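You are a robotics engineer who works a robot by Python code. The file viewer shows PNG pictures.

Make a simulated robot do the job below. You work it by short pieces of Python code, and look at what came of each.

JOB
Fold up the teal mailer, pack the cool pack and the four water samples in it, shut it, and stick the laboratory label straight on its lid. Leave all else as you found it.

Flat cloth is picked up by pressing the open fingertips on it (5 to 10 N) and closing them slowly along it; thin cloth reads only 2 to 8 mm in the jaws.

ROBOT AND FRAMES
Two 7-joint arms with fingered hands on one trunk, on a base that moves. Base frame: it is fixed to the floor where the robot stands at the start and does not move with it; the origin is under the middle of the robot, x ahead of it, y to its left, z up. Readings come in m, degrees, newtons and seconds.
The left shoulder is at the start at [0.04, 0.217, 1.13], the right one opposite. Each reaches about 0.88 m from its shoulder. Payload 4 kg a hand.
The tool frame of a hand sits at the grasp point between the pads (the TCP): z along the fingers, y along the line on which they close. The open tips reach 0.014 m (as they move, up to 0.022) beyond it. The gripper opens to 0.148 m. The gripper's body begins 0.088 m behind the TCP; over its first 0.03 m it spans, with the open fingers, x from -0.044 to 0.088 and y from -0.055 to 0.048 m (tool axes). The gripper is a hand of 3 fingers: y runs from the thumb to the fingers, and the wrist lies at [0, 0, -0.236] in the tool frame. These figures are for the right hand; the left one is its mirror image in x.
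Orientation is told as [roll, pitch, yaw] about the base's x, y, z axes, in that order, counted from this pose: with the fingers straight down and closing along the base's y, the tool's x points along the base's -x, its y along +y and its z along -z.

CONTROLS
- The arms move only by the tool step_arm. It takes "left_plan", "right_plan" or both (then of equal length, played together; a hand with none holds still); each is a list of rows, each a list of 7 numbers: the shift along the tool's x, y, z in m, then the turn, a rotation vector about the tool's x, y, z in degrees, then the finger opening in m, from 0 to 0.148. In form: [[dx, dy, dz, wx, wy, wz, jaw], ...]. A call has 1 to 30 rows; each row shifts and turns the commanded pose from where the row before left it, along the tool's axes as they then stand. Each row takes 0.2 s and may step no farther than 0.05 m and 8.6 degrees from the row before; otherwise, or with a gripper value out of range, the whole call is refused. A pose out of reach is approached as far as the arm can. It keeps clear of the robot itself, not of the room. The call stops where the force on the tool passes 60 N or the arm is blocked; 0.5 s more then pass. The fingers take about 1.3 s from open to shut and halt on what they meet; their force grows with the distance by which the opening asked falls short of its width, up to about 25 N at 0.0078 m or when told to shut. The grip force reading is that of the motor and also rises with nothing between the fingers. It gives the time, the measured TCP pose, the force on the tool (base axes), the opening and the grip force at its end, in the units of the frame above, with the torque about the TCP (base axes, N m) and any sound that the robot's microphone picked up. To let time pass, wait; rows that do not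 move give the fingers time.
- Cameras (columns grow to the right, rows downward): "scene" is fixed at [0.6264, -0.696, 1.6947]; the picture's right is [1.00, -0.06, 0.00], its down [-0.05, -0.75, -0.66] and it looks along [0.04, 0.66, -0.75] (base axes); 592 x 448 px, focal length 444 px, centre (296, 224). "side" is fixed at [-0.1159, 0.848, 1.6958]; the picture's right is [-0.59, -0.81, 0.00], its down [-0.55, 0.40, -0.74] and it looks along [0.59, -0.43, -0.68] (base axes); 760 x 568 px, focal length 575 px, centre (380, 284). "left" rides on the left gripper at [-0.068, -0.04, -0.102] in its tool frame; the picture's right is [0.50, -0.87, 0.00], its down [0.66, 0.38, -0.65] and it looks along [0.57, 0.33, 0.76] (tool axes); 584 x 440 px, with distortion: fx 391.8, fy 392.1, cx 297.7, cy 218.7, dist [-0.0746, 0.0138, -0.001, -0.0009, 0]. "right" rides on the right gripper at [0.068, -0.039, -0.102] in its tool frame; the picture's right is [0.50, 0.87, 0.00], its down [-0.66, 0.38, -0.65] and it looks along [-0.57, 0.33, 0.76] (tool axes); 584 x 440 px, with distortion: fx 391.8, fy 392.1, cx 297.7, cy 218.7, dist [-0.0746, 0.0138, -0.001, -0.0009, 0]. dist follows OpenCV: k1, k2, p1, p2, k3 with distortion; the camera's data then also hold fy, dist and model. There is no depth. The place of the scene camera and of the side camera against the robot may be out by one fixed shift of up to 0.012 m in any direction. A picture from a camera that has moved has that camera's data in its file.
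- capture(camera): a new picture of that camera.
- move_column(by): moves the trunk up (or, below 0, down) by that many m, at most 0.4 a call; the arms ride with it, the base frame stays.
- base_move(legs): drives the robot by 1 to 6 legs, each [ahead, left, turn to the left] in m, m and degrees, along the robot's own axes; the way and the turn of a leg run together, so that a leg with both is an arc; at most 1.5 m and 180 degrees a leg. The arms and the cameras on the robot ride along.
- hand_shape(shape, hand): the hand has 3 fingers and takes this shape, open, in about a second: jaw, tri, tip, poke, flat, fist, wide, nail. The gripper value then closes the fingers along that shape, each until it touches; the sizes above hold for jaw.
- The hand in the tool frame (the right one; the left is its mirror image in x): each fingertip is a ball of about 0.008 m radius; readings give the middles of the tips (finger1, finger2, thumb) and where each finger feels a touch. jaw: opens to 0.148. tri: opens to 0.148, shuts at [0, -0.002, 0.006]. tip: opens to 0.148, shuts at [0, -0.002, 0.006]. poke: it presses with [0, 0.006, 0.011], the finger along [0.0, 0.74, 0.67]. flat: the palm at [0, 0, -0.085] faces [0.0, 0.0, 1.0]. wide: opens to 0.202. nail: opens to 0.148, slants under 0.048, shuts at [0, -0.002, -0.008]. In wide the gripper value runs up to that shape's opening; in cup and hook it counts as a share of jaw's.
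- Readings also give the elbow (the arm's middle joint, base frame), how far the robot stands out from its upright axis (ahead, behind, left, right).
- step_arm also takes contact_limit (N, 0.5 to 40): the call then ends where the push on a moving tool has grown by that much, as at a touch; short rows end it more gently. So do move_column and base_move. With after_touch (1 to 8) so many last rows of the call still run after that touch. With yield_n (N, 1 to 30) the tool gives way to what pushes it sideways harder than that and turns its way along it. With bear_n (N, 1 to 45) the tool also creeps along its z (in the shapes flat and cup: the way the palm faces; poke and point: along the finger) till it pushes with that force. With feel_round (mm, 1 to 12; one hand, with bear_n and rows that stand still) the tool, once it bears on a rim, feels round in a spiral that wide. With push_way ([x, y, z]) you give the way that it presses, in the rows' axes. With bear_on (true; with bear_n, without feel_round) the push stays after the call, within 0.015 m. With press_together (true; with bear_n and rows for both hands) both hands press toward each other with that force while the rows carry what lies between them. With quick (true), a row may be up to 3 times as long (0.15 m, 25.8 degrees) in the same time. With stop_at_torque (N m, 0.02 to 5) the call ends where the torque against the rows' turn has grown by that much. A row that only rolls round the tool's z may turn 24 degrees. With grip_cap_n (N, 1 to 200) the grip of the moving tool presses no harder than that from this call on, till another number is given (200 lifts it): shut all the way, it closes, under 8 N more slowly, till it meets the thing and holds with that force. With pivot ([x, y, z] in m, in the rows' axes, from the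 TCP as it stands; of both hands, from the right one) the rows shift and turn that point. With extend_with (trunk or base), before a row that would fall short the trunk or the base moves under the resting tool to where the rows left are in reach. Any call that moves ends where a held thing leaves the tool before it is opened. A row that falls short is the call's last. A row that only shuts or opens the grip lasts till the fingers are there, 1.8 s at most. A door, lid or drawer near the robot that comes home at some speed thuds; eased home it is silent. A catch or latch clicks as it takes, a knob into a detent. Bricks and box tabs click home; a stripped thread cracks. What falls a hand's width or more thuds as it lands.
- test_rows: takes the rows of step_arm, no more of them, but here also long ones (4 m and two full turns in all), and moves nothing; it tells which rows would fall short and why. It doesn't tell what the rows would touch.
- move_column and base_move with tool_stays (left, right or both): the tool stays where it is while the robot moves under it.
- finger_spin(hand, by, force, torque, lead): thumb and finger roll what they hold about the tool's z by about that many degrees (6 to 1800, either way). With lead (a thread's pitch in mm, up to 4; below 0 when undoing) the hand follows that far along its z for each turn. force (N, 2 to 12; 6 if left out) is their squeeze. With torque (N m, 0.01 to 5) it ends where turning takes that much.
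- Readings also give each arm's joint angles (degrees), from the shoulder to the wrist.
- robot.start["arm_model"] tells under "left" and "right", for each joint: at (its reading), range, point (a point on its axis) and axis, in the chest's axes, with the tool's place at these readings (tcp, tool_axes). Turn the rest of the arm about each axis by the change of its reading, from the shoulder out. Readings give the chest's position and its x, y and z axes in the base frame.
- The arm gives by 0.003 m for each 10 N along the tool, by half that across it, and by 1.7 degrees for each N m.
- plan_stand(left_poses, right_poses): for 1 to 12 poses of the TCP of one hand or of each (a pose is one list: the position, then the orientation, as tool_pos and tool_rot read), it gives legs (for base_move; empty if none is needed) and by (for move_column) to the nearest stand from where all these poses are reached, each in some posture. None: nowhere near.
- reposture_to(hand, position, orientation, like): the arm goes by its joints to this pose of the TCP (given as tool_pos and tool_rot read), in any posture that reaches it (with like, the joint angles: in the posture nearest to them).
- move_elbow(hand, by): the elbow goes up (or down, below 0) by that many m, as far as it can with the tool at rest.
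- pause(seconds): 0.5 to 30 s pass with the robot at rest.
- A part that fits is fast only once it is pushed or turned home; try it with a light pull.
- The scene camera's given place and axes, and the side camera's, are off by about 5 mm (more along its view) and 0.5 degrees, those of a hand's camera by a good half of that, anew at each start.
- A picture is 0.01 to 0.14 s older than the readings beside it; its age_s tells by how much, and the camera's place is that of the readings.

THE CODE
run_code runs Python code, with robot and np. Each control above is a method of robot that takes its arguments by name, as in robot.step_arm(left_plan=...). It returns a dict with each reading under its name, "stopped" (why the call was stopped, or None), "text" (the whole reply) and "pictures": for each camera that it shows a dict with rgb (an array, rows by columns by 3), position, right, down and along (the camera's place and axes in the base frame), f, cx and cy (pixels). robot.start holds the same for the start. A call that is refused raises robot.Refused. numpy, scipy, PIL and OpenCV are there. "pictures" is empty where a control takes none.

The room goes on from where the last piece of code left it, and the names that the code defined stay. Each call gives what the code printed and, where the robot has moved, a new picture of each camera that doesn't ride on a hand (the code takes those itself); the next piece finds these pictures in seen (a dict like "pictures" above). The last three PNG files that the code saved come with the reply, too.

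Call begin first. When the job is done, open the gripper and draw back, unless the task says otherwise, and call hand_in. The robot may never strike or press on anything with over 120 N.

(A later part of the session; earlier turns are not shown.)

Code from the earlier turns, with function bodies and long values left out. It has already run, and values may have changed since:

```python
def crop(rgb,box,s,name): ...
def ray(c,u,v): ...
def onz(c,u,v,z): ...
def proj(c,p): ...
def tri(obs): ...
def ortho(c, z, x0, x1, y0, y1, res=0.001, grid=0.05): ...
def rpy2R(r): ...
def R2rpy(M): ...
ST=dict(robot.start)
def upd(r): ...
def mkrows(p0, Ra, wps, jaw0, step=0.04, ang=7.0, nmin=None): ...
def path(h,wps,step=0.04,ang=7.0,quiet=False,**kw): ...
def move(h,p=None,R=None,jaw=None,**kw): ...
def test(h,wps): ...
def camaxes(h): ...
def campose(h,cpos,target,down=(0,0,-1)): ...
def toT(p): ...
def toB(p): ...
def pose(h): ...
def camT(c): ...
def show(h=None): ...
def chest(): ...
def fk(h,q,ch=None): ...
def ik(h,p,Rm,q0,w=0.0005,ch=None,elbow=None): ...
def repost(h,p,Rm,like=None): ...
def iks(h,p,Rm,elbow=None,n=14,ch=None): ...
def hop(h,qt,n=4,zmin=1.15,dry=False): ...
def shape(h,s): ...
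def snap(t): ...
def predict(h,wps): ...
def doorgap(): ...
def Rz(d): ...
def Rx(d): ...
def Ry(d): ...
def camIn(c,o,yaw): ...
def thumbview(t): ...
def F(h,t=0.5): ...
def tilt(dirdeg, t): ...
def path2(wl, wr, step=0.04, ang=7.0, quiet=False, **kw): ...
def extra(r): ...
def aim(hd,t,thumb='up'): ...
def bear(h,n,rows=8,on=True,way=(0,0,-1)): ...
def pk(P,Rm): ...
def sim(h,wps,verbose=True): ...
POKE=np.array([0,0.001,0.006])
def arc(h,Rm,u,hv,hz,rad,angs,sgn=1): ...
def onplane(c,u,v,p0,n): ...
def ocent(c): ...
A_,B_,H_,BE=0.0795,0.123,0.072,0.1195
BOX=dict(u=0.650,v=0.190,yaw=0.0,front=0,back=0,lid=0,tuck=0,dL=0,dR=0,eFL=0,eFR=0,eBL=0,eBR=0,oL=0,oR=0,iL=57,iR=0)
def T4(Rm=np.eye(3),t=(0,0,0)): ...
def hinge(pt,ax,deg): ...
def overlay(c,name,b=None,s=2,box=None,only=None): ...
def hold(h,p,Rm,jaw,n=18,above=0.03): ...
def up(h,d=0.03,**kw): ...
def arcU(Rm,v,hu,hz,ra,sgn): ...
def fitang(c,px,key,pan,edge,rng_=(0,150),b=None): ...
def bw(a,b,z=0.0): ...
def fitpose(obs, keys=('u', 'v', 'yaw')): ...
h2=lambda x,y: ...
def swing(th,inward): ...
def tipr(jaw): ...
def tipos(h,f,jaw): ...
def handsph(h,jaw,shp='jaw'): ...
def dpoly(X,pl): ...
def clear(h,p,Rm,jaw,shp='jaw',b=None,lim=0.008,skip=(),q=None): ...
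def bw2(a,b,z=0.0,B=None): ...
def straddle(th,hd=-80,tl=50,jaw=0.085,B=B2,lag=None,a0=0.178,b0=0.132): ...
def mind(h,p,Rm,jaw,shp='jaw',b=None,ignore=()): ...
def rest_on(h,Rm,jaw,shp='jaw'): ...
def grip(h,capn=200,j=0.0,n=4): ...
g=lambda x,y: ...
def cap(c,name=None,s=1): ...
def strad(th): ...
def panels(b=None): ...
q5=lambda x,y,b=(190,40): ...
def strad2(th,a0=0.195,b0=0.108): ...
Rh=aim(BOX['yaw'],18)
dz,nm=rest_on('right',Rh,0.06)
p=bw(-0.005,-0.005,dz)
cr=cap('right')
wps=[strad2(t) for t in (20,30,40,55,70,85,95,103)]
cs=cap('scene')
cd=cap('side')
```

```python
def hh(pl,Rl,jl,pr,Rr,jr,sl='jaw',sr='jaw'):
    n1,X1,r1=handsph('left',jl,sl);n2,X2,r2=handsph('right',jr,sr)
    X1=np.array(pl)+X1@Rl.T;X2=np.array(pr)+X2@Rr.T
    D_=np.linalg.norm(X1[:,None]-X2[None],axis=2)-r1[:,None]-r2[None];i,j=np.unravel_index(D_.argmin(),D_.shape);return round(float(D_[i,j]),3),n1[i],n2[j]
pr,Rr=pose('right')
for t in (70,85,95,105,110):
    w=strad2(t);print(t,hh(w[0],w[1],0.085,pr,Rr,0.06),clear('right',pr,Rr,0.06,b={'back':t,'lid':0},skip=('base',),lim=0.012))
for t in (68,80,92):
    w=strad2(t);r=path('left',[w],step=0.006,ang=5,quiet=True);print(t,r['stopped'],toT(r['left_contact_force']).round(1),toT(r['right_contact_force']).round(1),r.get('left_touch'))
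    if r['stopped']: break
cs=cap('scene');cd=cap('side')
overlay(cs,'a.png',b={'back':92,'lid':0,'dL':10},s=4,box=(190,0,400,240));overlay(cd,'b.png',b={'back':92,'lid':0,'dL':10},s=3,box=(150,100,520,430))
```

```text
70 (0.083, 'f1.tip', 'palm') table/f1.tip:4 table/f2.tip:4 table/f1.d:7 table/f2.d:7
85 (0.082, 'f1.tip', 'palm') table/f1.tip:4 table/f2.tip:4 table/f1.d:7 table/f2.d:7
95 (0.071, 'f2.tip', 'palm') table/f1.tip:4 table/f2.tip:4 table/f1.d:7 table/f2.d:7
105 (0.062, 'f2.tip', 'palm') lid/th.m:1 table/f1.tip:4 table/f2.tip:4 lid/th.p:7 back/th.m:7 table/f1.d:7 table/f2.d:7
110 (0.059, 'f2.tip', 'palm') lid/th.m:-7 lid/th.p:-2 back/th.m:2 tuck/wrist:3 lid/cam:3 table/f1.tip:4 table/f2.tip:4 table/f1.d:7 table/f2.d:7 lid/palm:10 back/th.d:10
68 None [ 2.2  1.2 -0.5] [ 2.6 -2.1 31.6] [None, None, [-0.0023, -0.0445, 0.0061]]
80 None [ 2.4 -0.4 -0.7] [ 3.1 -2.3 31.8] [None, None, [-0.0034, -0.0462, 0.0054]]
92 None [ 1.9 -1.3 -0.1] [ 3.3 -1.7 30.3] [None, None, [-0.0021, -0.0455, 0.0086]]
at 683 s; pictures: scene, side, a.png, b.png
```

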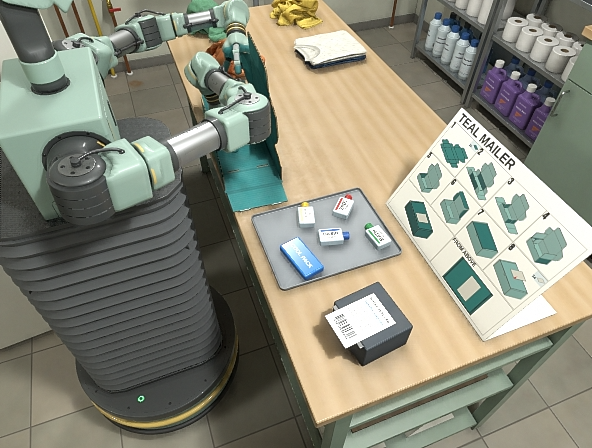

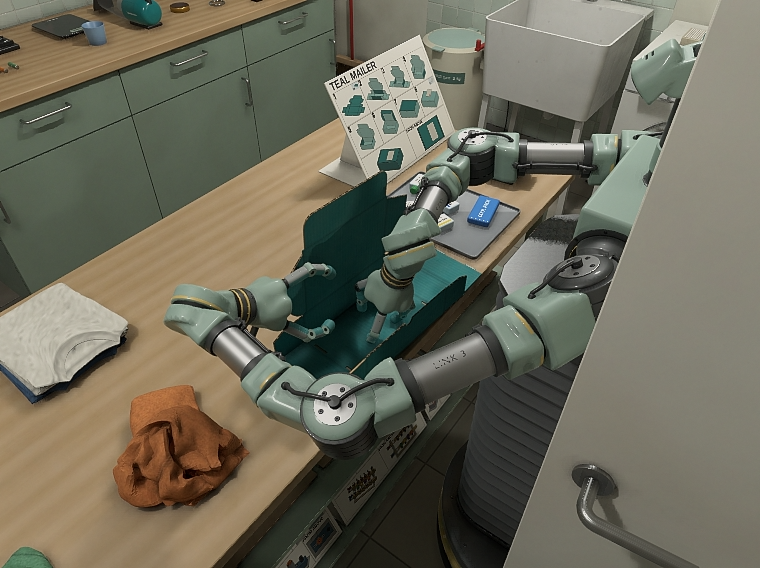

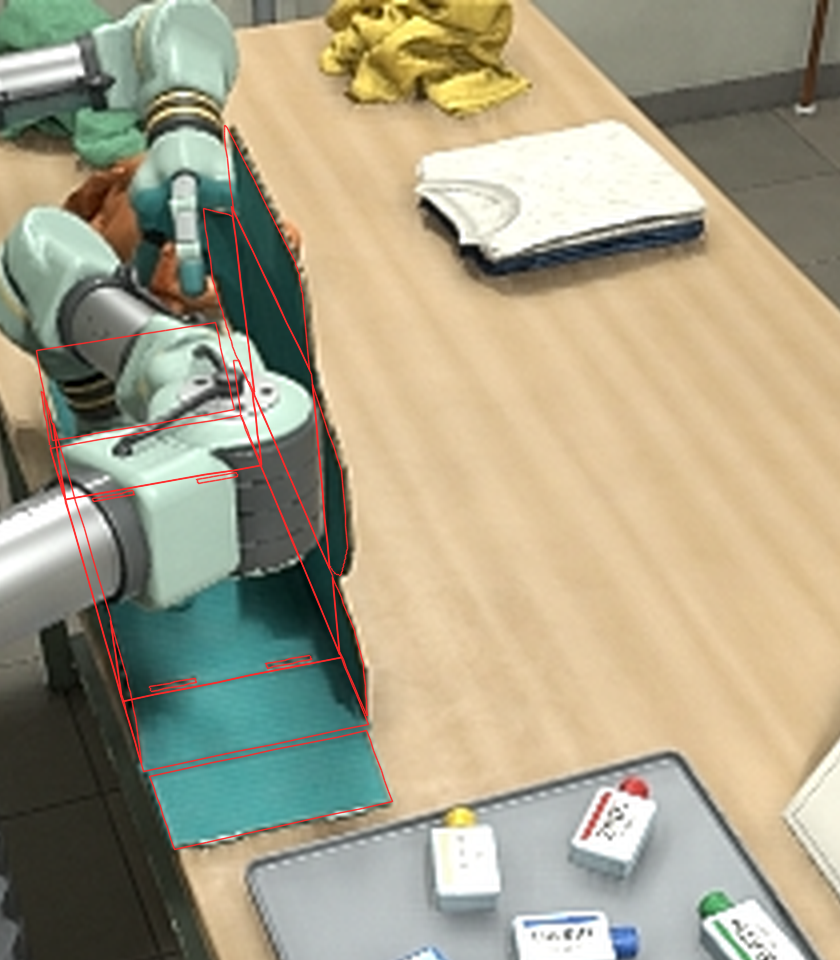

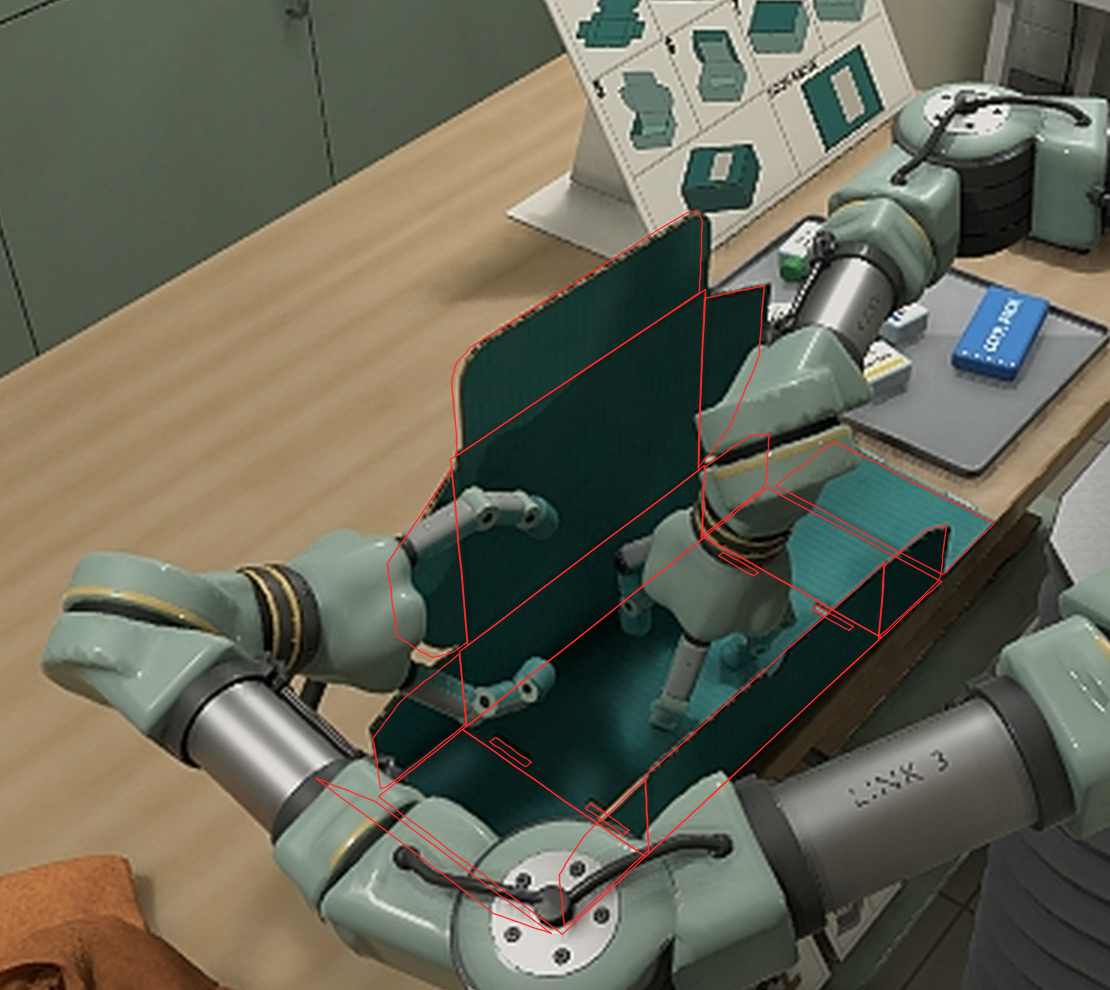

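```python
import itertools,time
def strad3(th,rad,hd,tl,roll,jaw,b0=0.105):
    t=np.radians(th)
    ball=bw(A_+rad*np.cos(t)+0.0115*np.sin(t),b0,rad*np.sin(t)-0.0115*np.cos(t))
    Rm=aim(hd,tl,'down')@Rz(roll);return ball-Rm@tipos('left','th',jaw),Rm,jaw
t0=time.time()
for th in (118,132):
  res=[]
  for rad,hd,tl,roll,jaw in itertools.product((0.12,0.14),(-125,-115,-105),(55,65,75),(90,105,120),(0.05,0.07)):
    w=strad3(th,rad,hd,tl,roll,jaw)
    d=mind('left',w[0],w[1],jaw,b={'back':th,'lid':3,'dL':8,'front':88},ignore=(('lid','th.tip'),('lid','th.d'),('dL','th.tip'),('dL','th.d')))
    res.append((round(d[0],3),d[1],rad,hd,tl,roll,jaw))
  res.sort(key=lambda x:-x[0]);print(th,res[:6])
print(time.time()-t0)
res=[]
for tl,roll,a0,b0,jaw in itertools.product((25,40,55),(0,-30,-60,-90,-120,180),(-0.02,0.0),(-0.14,-0.16),(0.02,0.05)):
    Rm=aim(90+BOX['yaw'],tl)@Rz(roll);dz,nm=rest_on('right',Rm,jaw);p=bw(a0,b0,dz)
    d=min(mind('right',p,Rm,jaw,b={'back':bk,'lid':ld,'front':88},ignore=(('base','*'),('oR','*'),('sR','*'),('iR','*'))) for bk,ld in((110,5),(132,8)))
    res.append((round(d[0],3),d[1],tl,roll,a0,b0,jaw,nm))
res.sort(key=lambda x:-x[0])
for x in res[:16]: print(x)
print(list(panels().keys()))
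```

```text
118 [(np.float64(0.017), 'dL/f2.m', 0.14, -105, 55, 105, 0.07), (np.float64(0.016), 'dL/f2.p', 0.14, -105, 75, 120, 0.07), (np.float64(0.014), 'dL/f2.p', 0.14, -105, 65, 105, 0.07), (np.float64(0.013), 'dL/f2.p', 0.14, -115, 75, 120, 0.07), (np.float64(0.012), 'dL/f2.p', 0.14, -105, 55, 120, 0.07), (np.float64(0.012), 'dL/f2.p', 0.14, -105, 65, 120, 0.07)]
132 [(np.float64(0.01), 'dL/f2.m', 0.14, -105, 55, 120, 0.07), (np.float64(0.009), 'dL/f2.p', 0.14, -105, 65, 120, 0.07), (np.float64(0.003), 'dL/f2.m', 0.14, -115, 55, 120, 0.07), (np.float64(0.003), 'dL/f2.m', 0.14, -115, 65, 120, 0.07), (np.float64(0.003), 'dL/f2.m', 0.14, -115, 75, 120, 0.07), (np.float64(0.002), 'dL/f2.m', 0.14, -105, 55, 105, 0.07)]
1.8602802753448486
(np.float64(0.008), 'eFR/th.m', 55, -60, -0.02, -0.16, 0.02, 'f2.m')
(np.float64(0.008), 'eFR/f1.m', 55, 180, -0.02, -0.16, 0.02, 'th.m')
(np.float64(0.006), 'dR/f1.m', 40, -60, -0.02, -0.16, 0.02, 'f2.d')
(np.float64(0.006), 'dR/f2.m', 40, 180, -0.02, -0.16, 0.02, 'th.d')
(np.float64(0.001), 'dR/f1.m', 55, -90, 0.0, -0.16, 0.02, 'f2.d')
(np.float64(0.0), 'eBR/f1.m', 55, -30, -0.02, -0.16, 0.02, 'f2.d')
(np.float64(-0.0), 'dR/f1.d', 55, -60, -0.02, -0.16, 0.05, 'f2.d')
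(np.float64(-0.0), 'dR/f2.d', 55, 180, -0.02, -0.16, 0.05, 'th.d')
(np.float64(-0.001), 'dR/f1.m', 40, -60, -0.02, -0.16, 0.05, 'f2.tip')
(np.float64(-0.001), 'dR/f2.m', 40, 180, -0.02, -0.16, 0.05, 'th.tip')
(np.float64(-0.002), 'eBR/f1.m', 55, -30, -0.02, -0.16, 0.05, 'f2.d')
(np.float64(-0.005), 'dR/palm', 25, -60, -0.02, -0.16, 0.05, 'f2.tip')
(np.float64(-0.005), 'dR/palm', 25, 180, -0.02, -0.16, 0.05, 'th.tip')
(np.float64(-0.005), 'dR/f1.m', 40, -90, 0.0, -0.16, 0.02, 'f2.d')
(np.float64(-0.005), 'dR/th.p', 55, 0, -0.02, -0.16, 0.02, 'f1.d')
(np.float64(-0.005), 'dR/f1.m', 55, -60, -0.02, -0.14, 0.02, 'f2.m')
['base', 'front', 'back', 'lid', 'tuck', 'eFL', 'eBL', 'dL', 'oL', 'iL', 'slotL1', 'slotL-1', 'eFR', 'eBR', 'dR', 'oR', 'iR', 'slotR1', 'slotR-1']
at 683 s; pictures: none, as the robot has not moved
```

```python
def rep(t,r): print(t,r['stopped'],toT(r['left_contact_force']).round(1),toT(r['right_contact_force']).round(1),r.get('left_touch'),r.get('right_touch'))
for t in (101,85,72,62):
    w=strad2(t);r=path('left',[w],step=0.008,ang=6,quiet=True);rep(t,r)
    if r['stopped']: break
cs=cap('scene');cd=cap('side')
overlay(cs,'a.png',b={'back':68,'lid':0,'dL':10},s=4,box=(190,0,400,240))
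Rh=aim(90+BOX['yaw'],25);dz,nm=rest_on('right',Rh,0.05);ph=bw(-0.018,-0.222,dz);print(nm,ph)
print([clear('right',ph,Rh,0.05,b={'back':bk,'lid':ld,'front':88},skip=('iR',),lim=0.03) for bk,ld in((110,5),(132,8))])
pr,Rr=pose('right')
wr=[(pr+[-0.005,0,0.10],Rr,0.05),(bw(-0.03,-0.12,0.12),aim(40,15)@Rz(0),0.05),(ph+[0,0,0.09],Rh,0.05),(ph+[0,0,0.03],Rh,0.05)]
sim('right',wr)
for w in wr: print(clear('right',w[0],w[1],0.05,b={'back':70,'lid':0,'front':88},lim=0.03))
for th in (66,80,95,105,118,132):
    w=strad3(th,0.14,np.interp(th,[66,105],[-92,-105]),np.interp(th,[66,132],[64,56]),np.interp(th,[66,105,132],[50,92,120]),0.07)
    print(th,w[0].round(3),clear('left',w[0],w[1],0.07,b={'back':th,'lid':2,'dL':8,'front':88},lim=0.01))
```

```text
101 None [ 0.6 -0.6 -0.5] [ 1.3 -1.3 32. ] [None, None, [-0.0009, -0.0449, 0.0087]] [[0.0298, 0.0233, 0.0143], [-0.0303, 0.0229, 0.0153], None]
85 None [0.6 0.8 0.1] [ 1.8 -1.8 34. ] [None, None, [-0.002, -0.0437, 0.0083]] [[0.0303, 0.023, 0.0155], [-0.0297, 0.0232, 0.0156], None]
72 None [ 0.7 -0.  -0.6] [ 1.1 -2.4 33.6] [None, None, [-0.0022, -0.0438, 0.006]] [[0.0301, 0.0234, 0.0148], [-0.0294, 0.0233, 0.015], None]
62 None [-0.2 -0.   1.4] [ 0.6 -1.9 33.9] None [[0.0305, 0.0232, 0.0148], [-0.03, 0.0227, 0.0149], None]
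f1.tip [ 0.5812 -0.021   0.8639]
['table/f1.tip:3 table/f2.tip:3 table/f1.d:5 table/f2.d:5 oR/th.tip:19 table/f1.m:23 table/f2.m:23 oR/th.d:23 table/th.tip:24 table/th.d:28 oR/f2.tip:29 oR/f1.tip:29', 'table/f1.tip:3 table/f2.tip:3 dR/th.m:4 table/f1.d:5 table/f2.d:5 dR/th.p:9 oR/th.tip:19 table/f1.m:23 table/f2.m:23 oR/th.d:23 table/th.tip:24 table/th.d:28 oR/f2.tip:29 oR/f1.tip:29']
   q [  96  -18  -89   86 -140  117   70] el [ 0.58 -0.07  1.19] err 0.000
   q [  95    6  -87  118 -131  104   39] el [ 0.6  -0.23  1.18] err 0.000
   q [  88   34  -84  127 -115   83  -16] el [ 0.56 -0.4   1.14] err 0.000
   q [  82   35  -89  127 -123   79  -15] el [ 0.55 -0.4   1.11] err 0.000
  worst 0.000 doorgap 9.000 | every row is in reach



iR/f1.tip:29 iR/f2.tip:29
66 [0.739 0.286 0.994] dL/th.p:1 lid/th.d:4 dL/th.d:4 lid/th.tip:4 dL/th.tip:6 dL/palm:7
80 [0.701 0.296 0.998] dL/palm:4 lid/th.tip:4 lid/th.d:5 dL/th.d:5 dL/th.tip:6
95 [0.663 0.308 0.993] lid/th.tip:4 lid/th.d:6 dL/th.d:6 dL/th.tip:6 dL/palm:9
105 [0.64  0.316 0.983] lid/th.tip:4 dL/th.tip:6 lid/th.d:6 dL/th.d:6
118 [0.612 0.323 0.966] lid/th.tip:4 dL/th.tip:6 lid/th.d:7 dL/th.d:7
132 [0.588 0.33  0.941] lid/th.tip:4 dL/th.tip:6 lid/th.d:7 dL/th.d:7
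at 689 s; pictures: scene, side, a.png
```

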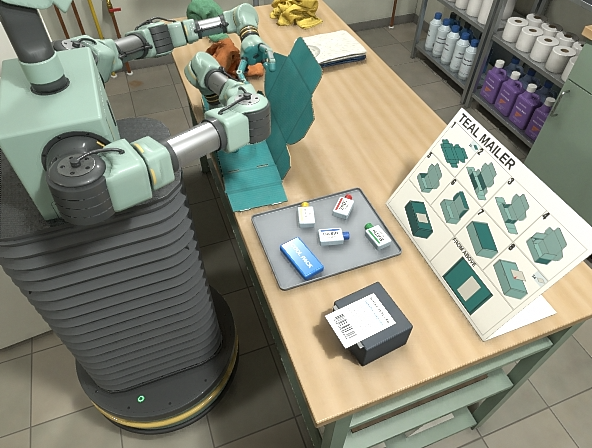

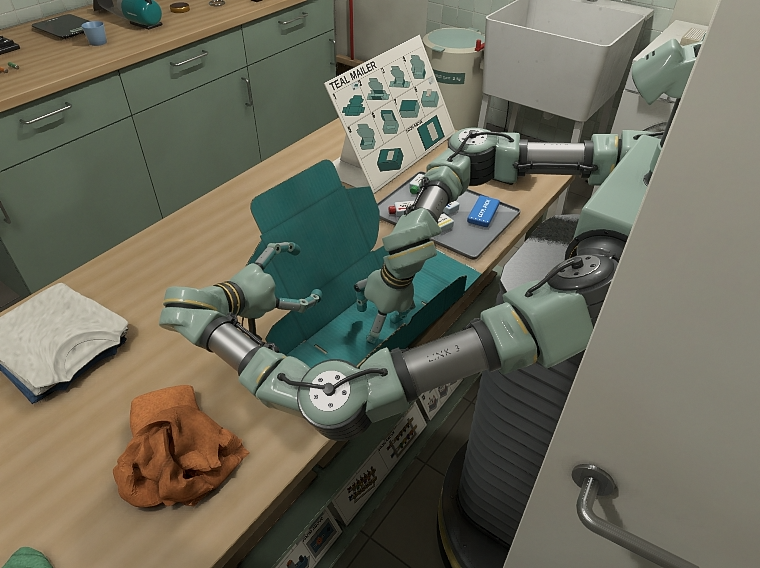

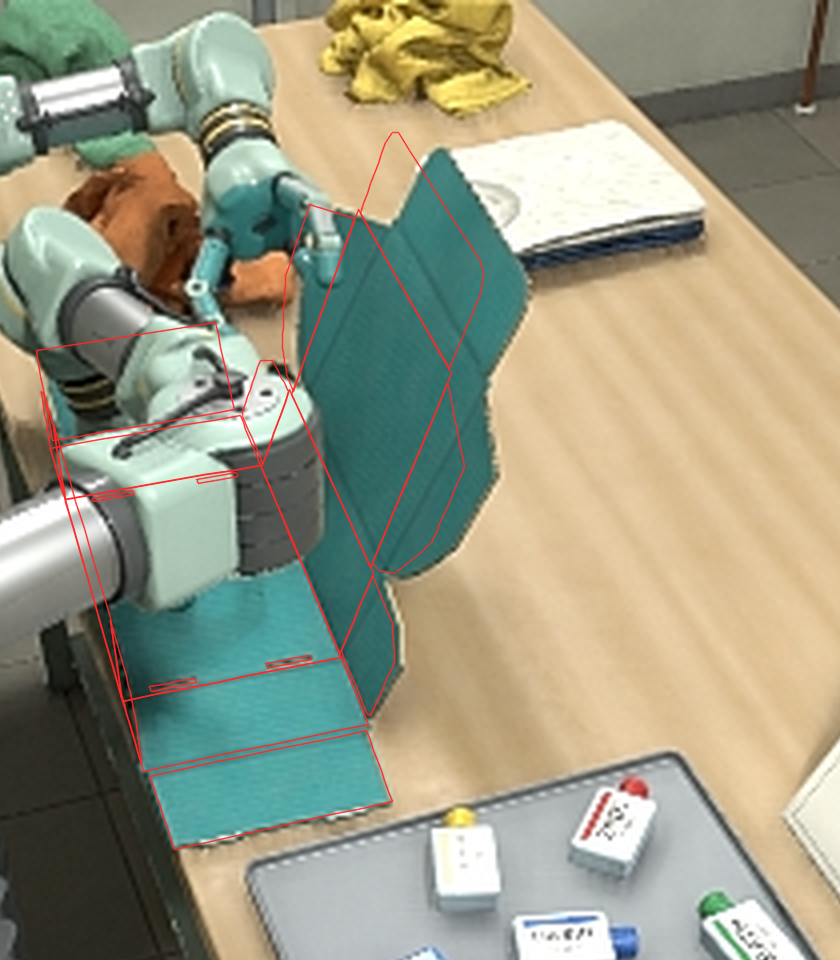

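```python
BOX.update(back=63,lid=-4,front=89)
ph=bw(-0.018,-0.232,dz)
up('right',0.04)
wr=[(pr+[-0.005,0,0.10],Rr,0.05),(bw(-0.03,-0.12,0.12),aim(40,15),0.05),(ph+[0,0,0.09],Rh,0.05)]
path('right',wr,quiet=True)
cs=cap('scene');overlay(cs,'a.png',s=4,box=(190,0,400,240))
hold('right',ph,Rh,0.05,n=36,above=0.02)
def S3(th): return strad3(th,0.14,np.interp(th,[66,105],[-92,-105]),np.interp(th,[66,132],[64,56]),np.interp(th,[55,66,105,132],[40,50,92,120]),0.07)
sim('left',[S3(t) for t in (57,66,80,95,105,118,132)])
cs=cap('scene');overlay(cs,'b.png',s=4,box=(190,0,400,240))
```

```text
STOPPED stopped in row 13 (right hand): the force on the tool changed by as much as was asked; the commanded pose now lies on the row's line, as far along as the tool got
R p [ 0.581  -0.0318  0.8632] r [-24.6   0.5 175.2] F [-4.  -9.1 40.7] w 0.0492 g 0.0 el [ 0.55 -0.41  1.09] q [  80   36  -92  128 -126   76  -14]
   touch [[0.024, 0.0169, 0.0139], [-0.0257, 0.0163, 0.0148], None]
   q [ 69  48 -56  54 -85 115  15] el [0.49 0.47 1.07] err 0.000
   q [ 66  53 -54  63 -83 112  12] el [0.47 0.49 1.07] err 0.000
   q [ 65  57 -54  69 -84 115  -5] el [0.45 0.51 1.07] err 0.000
   q [ 64  61 -55  75 -84 119 -26] el [0.43 0.52 1.08] err 0.000
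   q [ 63  63 -56  77 -85 121 -40] el [0.41 0.53 1.08] err 0.000
   q [ 58  68 -55  84 -83 116 -52] el [0.39 0.54 1.08] err 0.000
   q [ 53  72 -54  88 -81 111 -67] el [0.36 0.55 1.08] err 0.000
  worst 0.000 doorgap 0.086 | every row is in reach
at 700 s; pictures: scene, side, a.png, b.png
```

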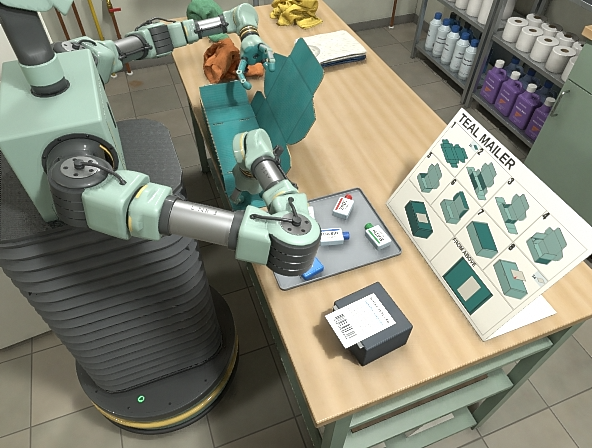

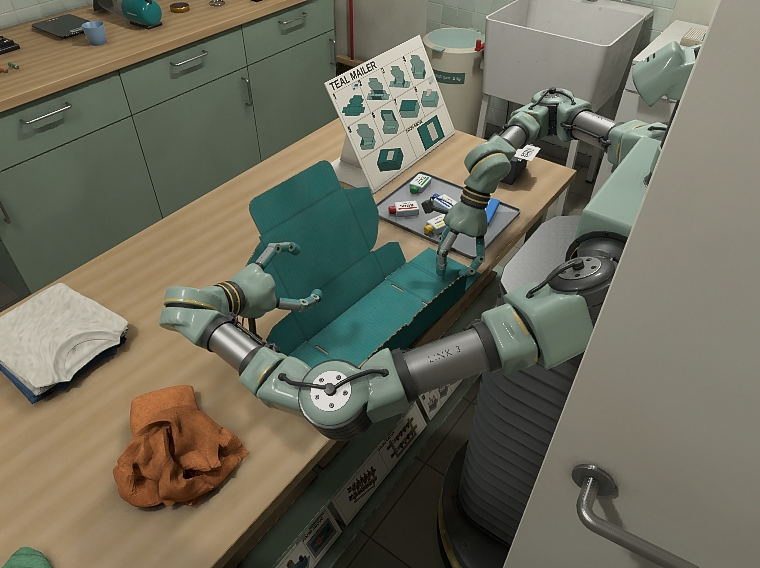

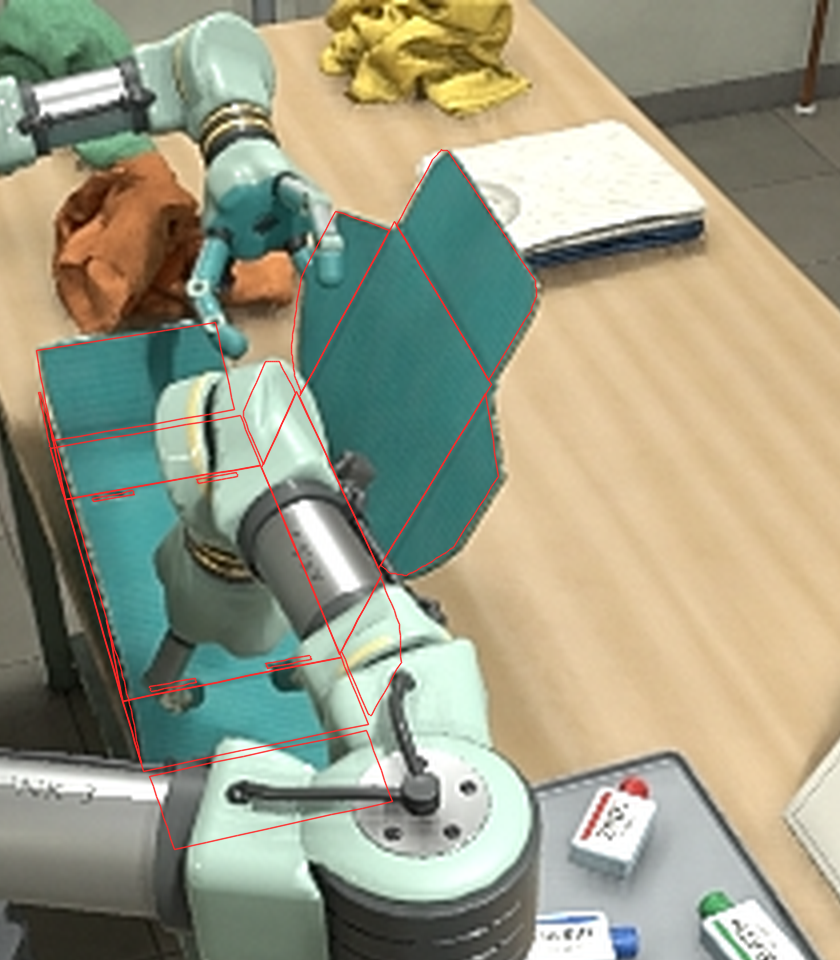

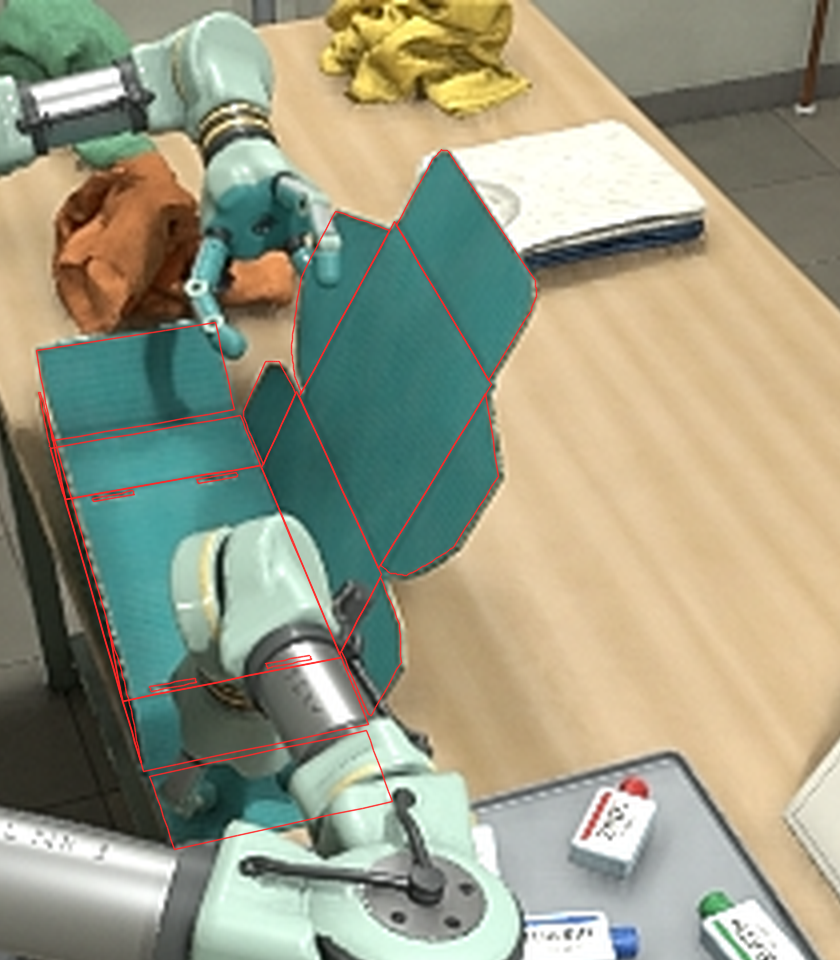

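```python
def S3(th): return strad3(th,0.14,np.interp(th,[66,105,132],[-92,-102,-100]),np.interp(th,[66,132],[64,52]),np.interp(th,[55,66,105,132],[40,50,92,120]),0.07)
print(clear('left',*S3(132),b={'back':132,'lid':3,'dL':8},lim=0.012))
sim('left',[S3(t) for t in (57,95,118,132)])
for t in (57,70,85,100,112):
    r=path('left',[S3(t)],step=0.008,ang=6,quiet=True);rep(t,r);print('   gap',doorgap())
    if r['stopped']: break
cs=cap('scene');overlay(cs,'a.png',b={'back':112,'lid':2},s=4,box=(160,0,370,240))
```

```text
lid/th.tip:6 dL/th.tip:7 lid/th.d:8 dL/th.d:9
   q [ 69  48 -56  54 -85 115  15] el [0.49 0.47 1.07] err 0.000
   q [ 63  62 -54  78 -84 115 -21] el [0.42 0.53 1.08] err 0.000
   q [ 57  70 -53  89 -82 110 -44] el [0.37 0.55 1.08] err 0.000
   q [ 51  75 -52  95 -80 103 -57] el [0.34 0.56 1.09] err 0.000
  worst 0.000 doorgap 0.078 | every row is in reach
57 None [-0.3 -0.4 -0.4] [-4.   0.4 36.1] None [[0.0239, 0.021, 0.014], [-0.0253, 0.0197, 0.0132], None]
   gap 0.137
70 None [-0.   0.9 -0.6] [-4.1 -0.4 38.6] [None, None, [-0.002, -0.0368, 0.004]] [[0.0245, 0.0212, 0.0151], [-0.0247, 0.0204, 0.0151], None]
   gap 0.125
85 None [ 1.5 -0.6 -0.3] [-4.1 -0.3 37.6] [None, None, [-0.0019, -0.0356, 0.006]] [[0.0254, 0.0213, 0.0151], [-0.0248, 0.0207, 0.0157], None]
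   gap 0.115
100 None [ 1.8  0.4 -0.2] [-4.8 -0.8 37. ] [None, None, [-0.0003, -0.0366, 0.0066]] [[0.0249, 0.0203, 0.0152], [-0.0256, 0.0201, 0.0158], None]
   gap 0.103
112 None [ 1.1 -1.3 -1. ] [-3.8  0.1 36.4] [None, None, [-0.0013, -0.0366, 0.0077]] [[0.0254, 0.0195, 0.0151], [-0.0246, 0.019, 0.0148], None]
   gap 0.096
at 709 s; pictures: scene, side, a.png
```

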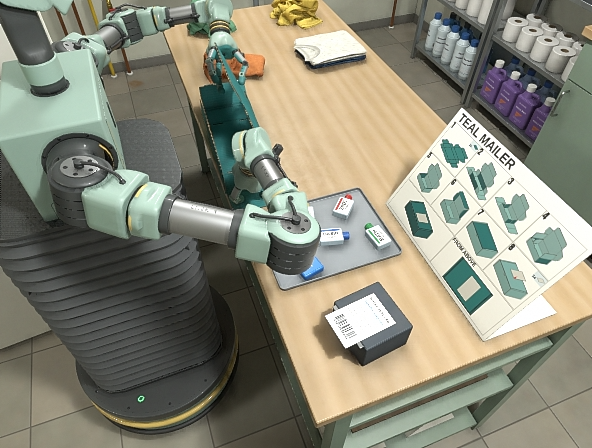

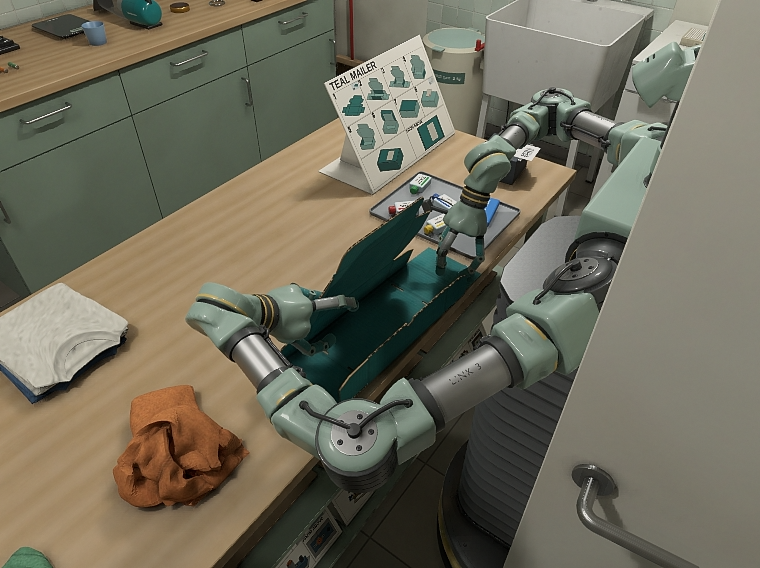

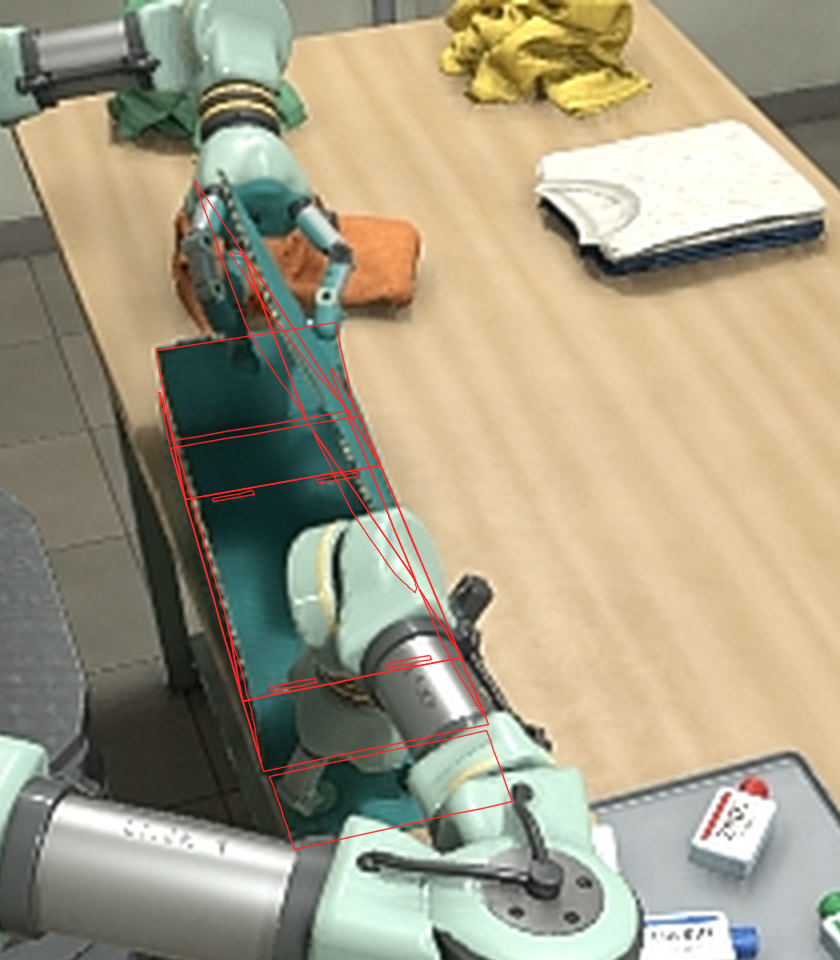

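```python
for hd,tl,rl in [(-105,56,120),(-110,60,120),(-110,66,120),(-115,62,125),(-112,70,125)]:
    w=strad3(136,0.14,hd,tl,rl,0.07);print(hd,tl,rl,clear('left',*w,b={'back':131,'lid':6,'dL':8},lim=0.01));sim('left',[w],False)
print(ST['left_joint angles'],toT(ST['left_elbow']),chest())
```

```text
-105 56 120 lid/th.tip:-3 lid/th.d:-0 dL/th.tip:-0 dL/th.d:0
  worst 0.000 doorgap 0.082 | every row is in reach
-110 60 120 lid/th.tip:-3 lid/th.d:-0 dL/th.tip:-0 dL/th.d:0
  worst 0.000 doorgap 0.091 | every row is in reach
-110 66 120 lid/th.tip:-3 lid/th.d:-1 dL/th.d:-0 dL/th.tip:-0 dL/f2.p:10
  worst 0.000 doorgap 0.093 | every row is in reach
-115 62 125 lid/th.tip:-3 lid/th.d:-0 dL/th.tip:-0 dL/th.d:0 dL/f2.p:8
  worst 0.000 doorgap 0.097 | every row is in reach
-112 70 125 lid/th.tip:-3 lid/th.d:-1 dL/th.d:-0 dL/th.tip:-0 iL/palm:7
  worst 0.000 doorgap 0.095 | every row is in reach
[58.4, 68.3, -52.3, 87.0, -82.9, 112.4, -38.5] [0.3879 0.5466 1.0783] (array([0.2041, 0.0006, 1.147 ]), array([[ 1.    ,  0.001 ,  0.0007],
       [-0.001 ,  1.    ,  0.0013],
       [-0.0008, -0.0014,  1.    ]]))
at 709 s; pictures: scene, side
```

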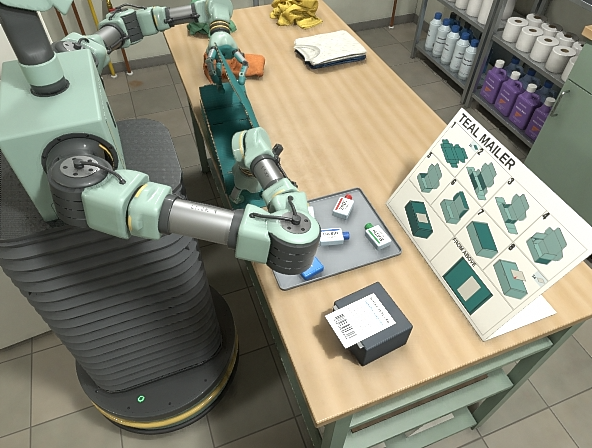

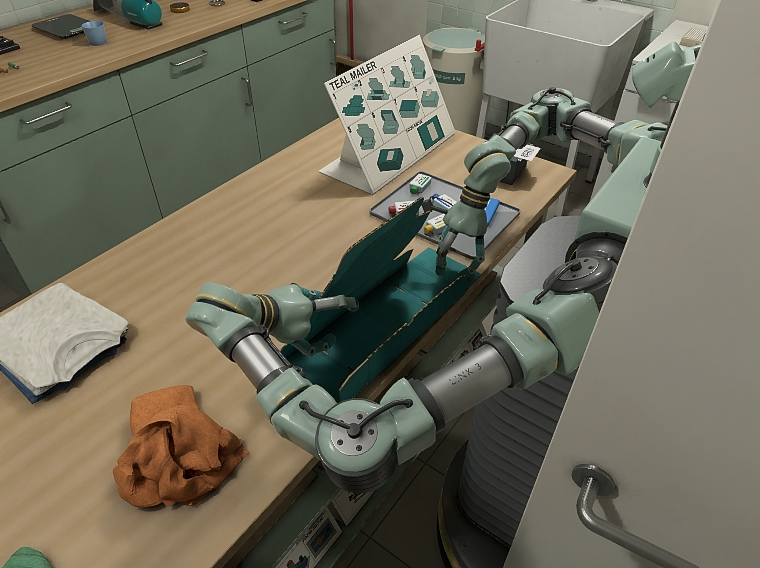

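```python
def S3(th): return strad3(th,0.14,np.interp(th,[66,105,112,134],[-92,-102,-103,-114]),np.interp(th,[66,112,134],[64,56,62]),np.interp(th,[55,66,105,134],[40,50,92,124]),0.07)
for t in (123,134):
    r=path('left',[S3(t)],step=0.008,ang=6,quiet=True);rep(t,r);print('   gap',doorgap())
    if r['stopped']: break
cs=cap('scene');cd=cap('side');overlay(cs,'a.png',b={'back':128,'lid':5},s=4,box=(160,0,370,240))
if not r['stopped']:
  for t in (120,105,92,84):
    r=path('left',[S3(t)],step=0.01,ang=6,quiet=True);rep(t,r)
cs=cap('scene');cd=cap('side');overlay(cs,'b.png',b={'back':88,'lid':0},s=4,box=(160,0,370,240));overlay(cd,'c.png',b={'back':88,'lid':0},s=3,box=(150,100,520,430))
```

```text
123 None [ 0.9 -0.2  0.7] [-4.8 -0.  36.7] [None, None, [-0.0001, -0.037, 0.0088]] [[0.025, 0.0202, 0.0146], [-0.0253, 0.0199, 0.0152], None]
   gap 0.096
134 None [ 1.1 -0.9  0.8] [-4.2 -0.2 36.6] [None, None, [-0.0003, -0.0378, 0.01]] [[0.025, 0.0203, 0.0147], [-0.0248, 0.0193, 0.0144], None]
   gap 0.1
120 None [ 0.8 -0.5  0.3] [-4.2 -0.3 37.6] [None, None, [-0.0001, -0.0368, 0.009]] [[0.0262, 0.0196, 0.0149], [-0.0251, 0.02, 0.015], None]
105 None [ 0.5 -0.6 -0.4] [-3.9 -0.4 37.1] [None, None, [-0.0006, -0.0363, 0.0083]] [[0.0257, 0.0202, 0.0159], [-0.0243, 0.0205, 0.0155], None]
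92 None [-0.6  0.3 -0.4] [-0.5  0.7 37.3] None [[0.0281, 0.0203, 0.0151], [-0.0261, 0.0209, 0.0153], None]
84 None [ 0.1 -0.   0.9] [-0.2  0.3 37.3] None [[0.0278, 0.0206, 0.0157], [-0.0274, 0.0213, 0.0154], None]
at 717 s; pictures: scene, side, a.png, b.png, c.png
```

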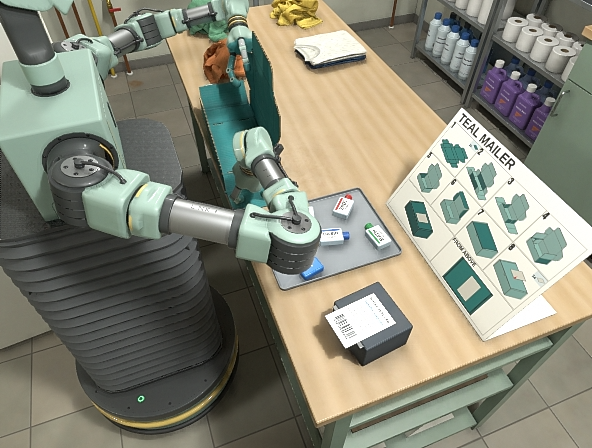

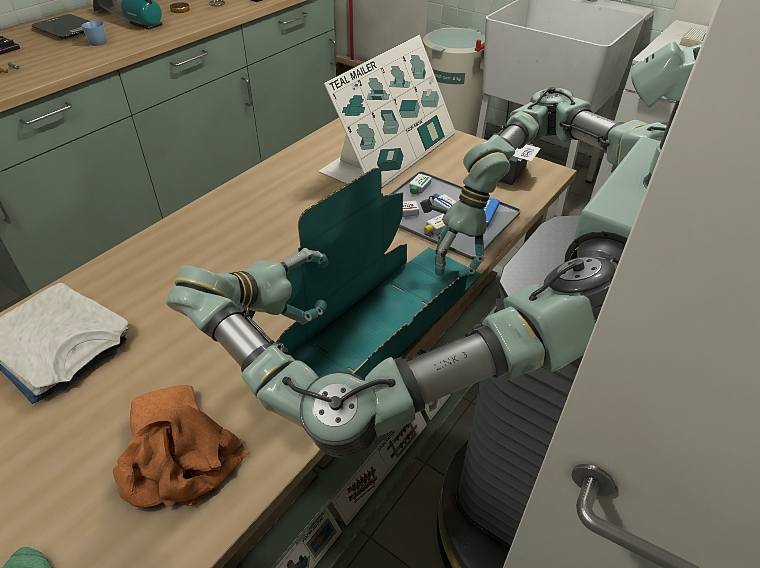

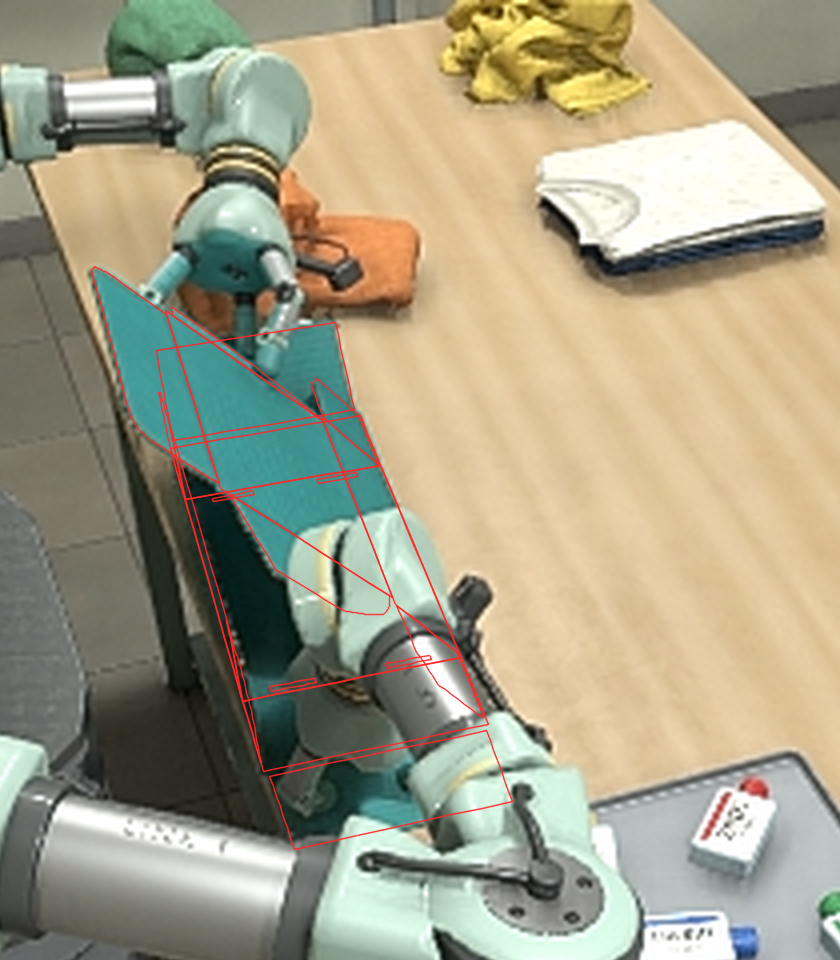

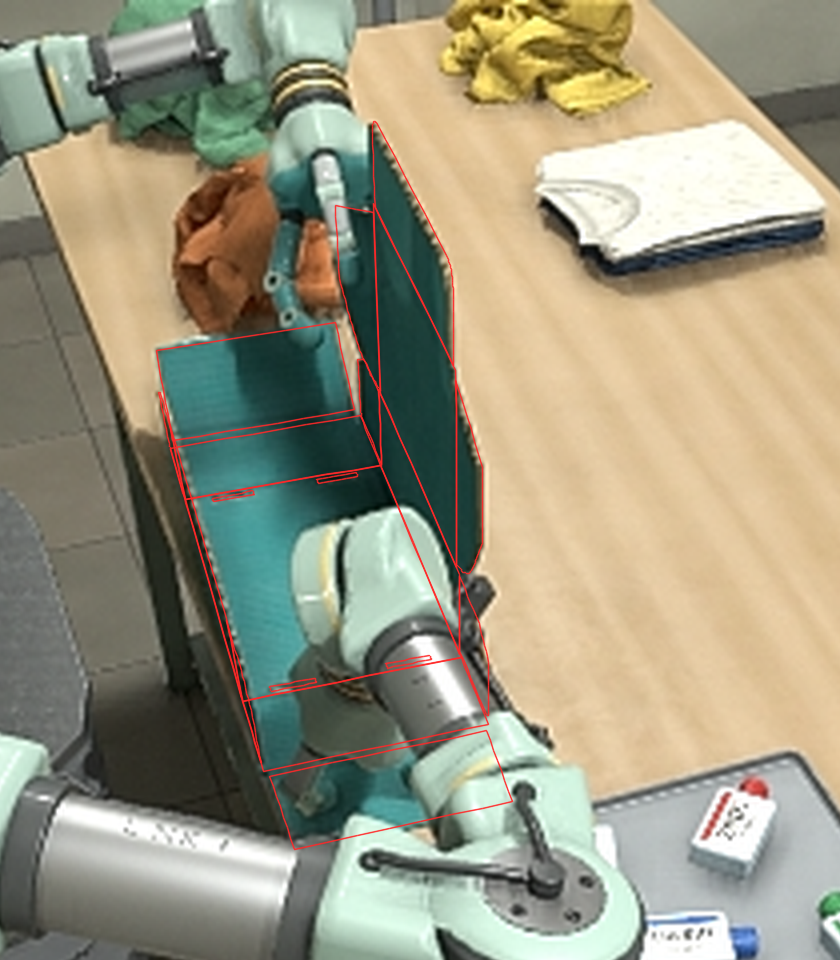

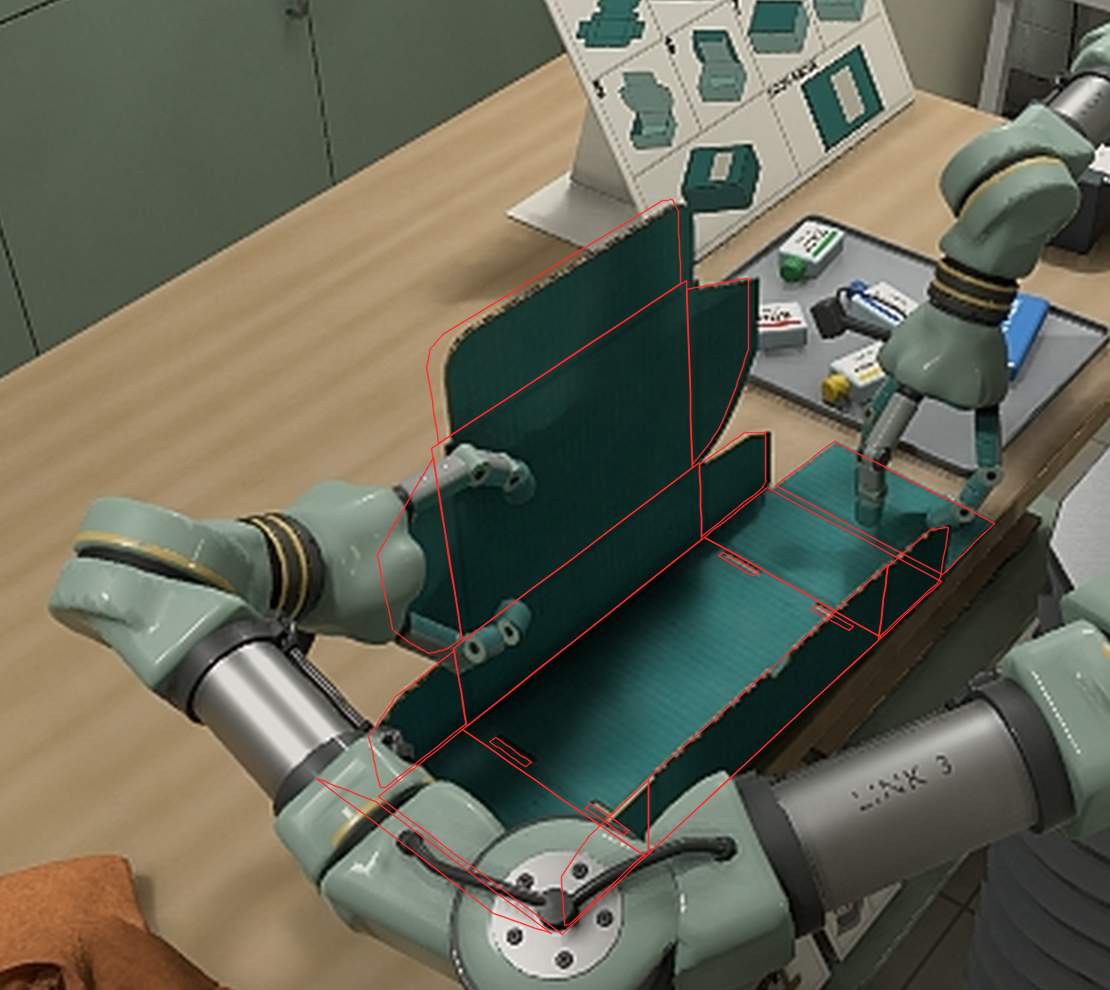

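```python
BOX.update(back=89,lid=1,dL=8)
pl,Rl=pose('left')
w=[(pl+[0.005,0.09,0.03],Rl,0.07)]
print(clear('left',w[0][0],Rl,0.07,lim=0.02));sim('left',w,False)
path('left',w,step=0.015)
def loc(P): return ((np.array(P)-bw(0,0,0))@Rz(BOX['yaw'])).round(4)
P_=panels({'front':90,'back':90,'lid':0,'dL':0})
for k in ('eFL','eBL','dL','tuck','iL','front'): print(k,loc(P_[k]).tolist())
print(POKE)
cs=cap('scene');cd=cap('side');overlay(cd,'c.png',s=3,box=(150,100,520,430))
```

```text
dL/f2.tip:17 dL/f2.d:19
  worst 0.000 doorgap 0.119 | every row is in reach
L p [0.6963 0.3855 1.0306] r [ 32.4  55.1 121.7] F [-0.1 -0.4  0.5] w 0.0685 g 0.1 el [0.45 0.52 1.11] q [ 77  60 -63  54 -94 136 -31]
eFL [[-0.0795, 0.1195, 0.003], [-0.0795, 0.19, 0.003], [-0.0795, 0.194, 0.006], [-0.0795, 0.194, 0.054], [-0.0795, 0.17, 0.068], [-0.0795, 0.1195, 0.07]]
eBL [[0.0795, 0.1195, 0.003], [0.0795, 0.19, 0.003], [0.0795, 0.194, 0.006], [0.0795, 0.194, 0.054], [0.0795, 0.17, 0.068], [0.0795, 0.1195, 0.07]]
dL [[0.0795, 0.112, 0.075], [0.0795, 0.128, 0.08], [0.0795, 0.146, 0.092], [0.0795, 0.161, 0.114], [0.0795, 0.175, 0.138], [0.0795, 0.175, 0.196], [0.0795, 0.112, 0.219]]
tuck [[0.0795, -0.1065, 0.226], [0.0795, -0.1065, 0.279], [0.0795, -0.102, 0.289], [0.0795, -0.092, 0.293], [0.0795, 0.092, 0.293], [0.0795, 0.102, 0.289], [0.0795, 0.1065, 0.279], [0.0795, 0.1065, 0.226]]
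iL [[-0.076, 0.2018, 0.0029], [-0.074, 0.2404, 0.0624], [0.074, 0.2404, 0.0624], [0.076, 0.2018, 0.0029]]
front [[-0.0795, -0.1195, 0.072], [-0.0795, -0.1195, 0.0], [-0.0795, 0.1195, 0.0], [-0.0795, 0.1195, 0.072]]
[0.    0.001 0.006]
at 719 s; pictures: scene, side, c.png
```

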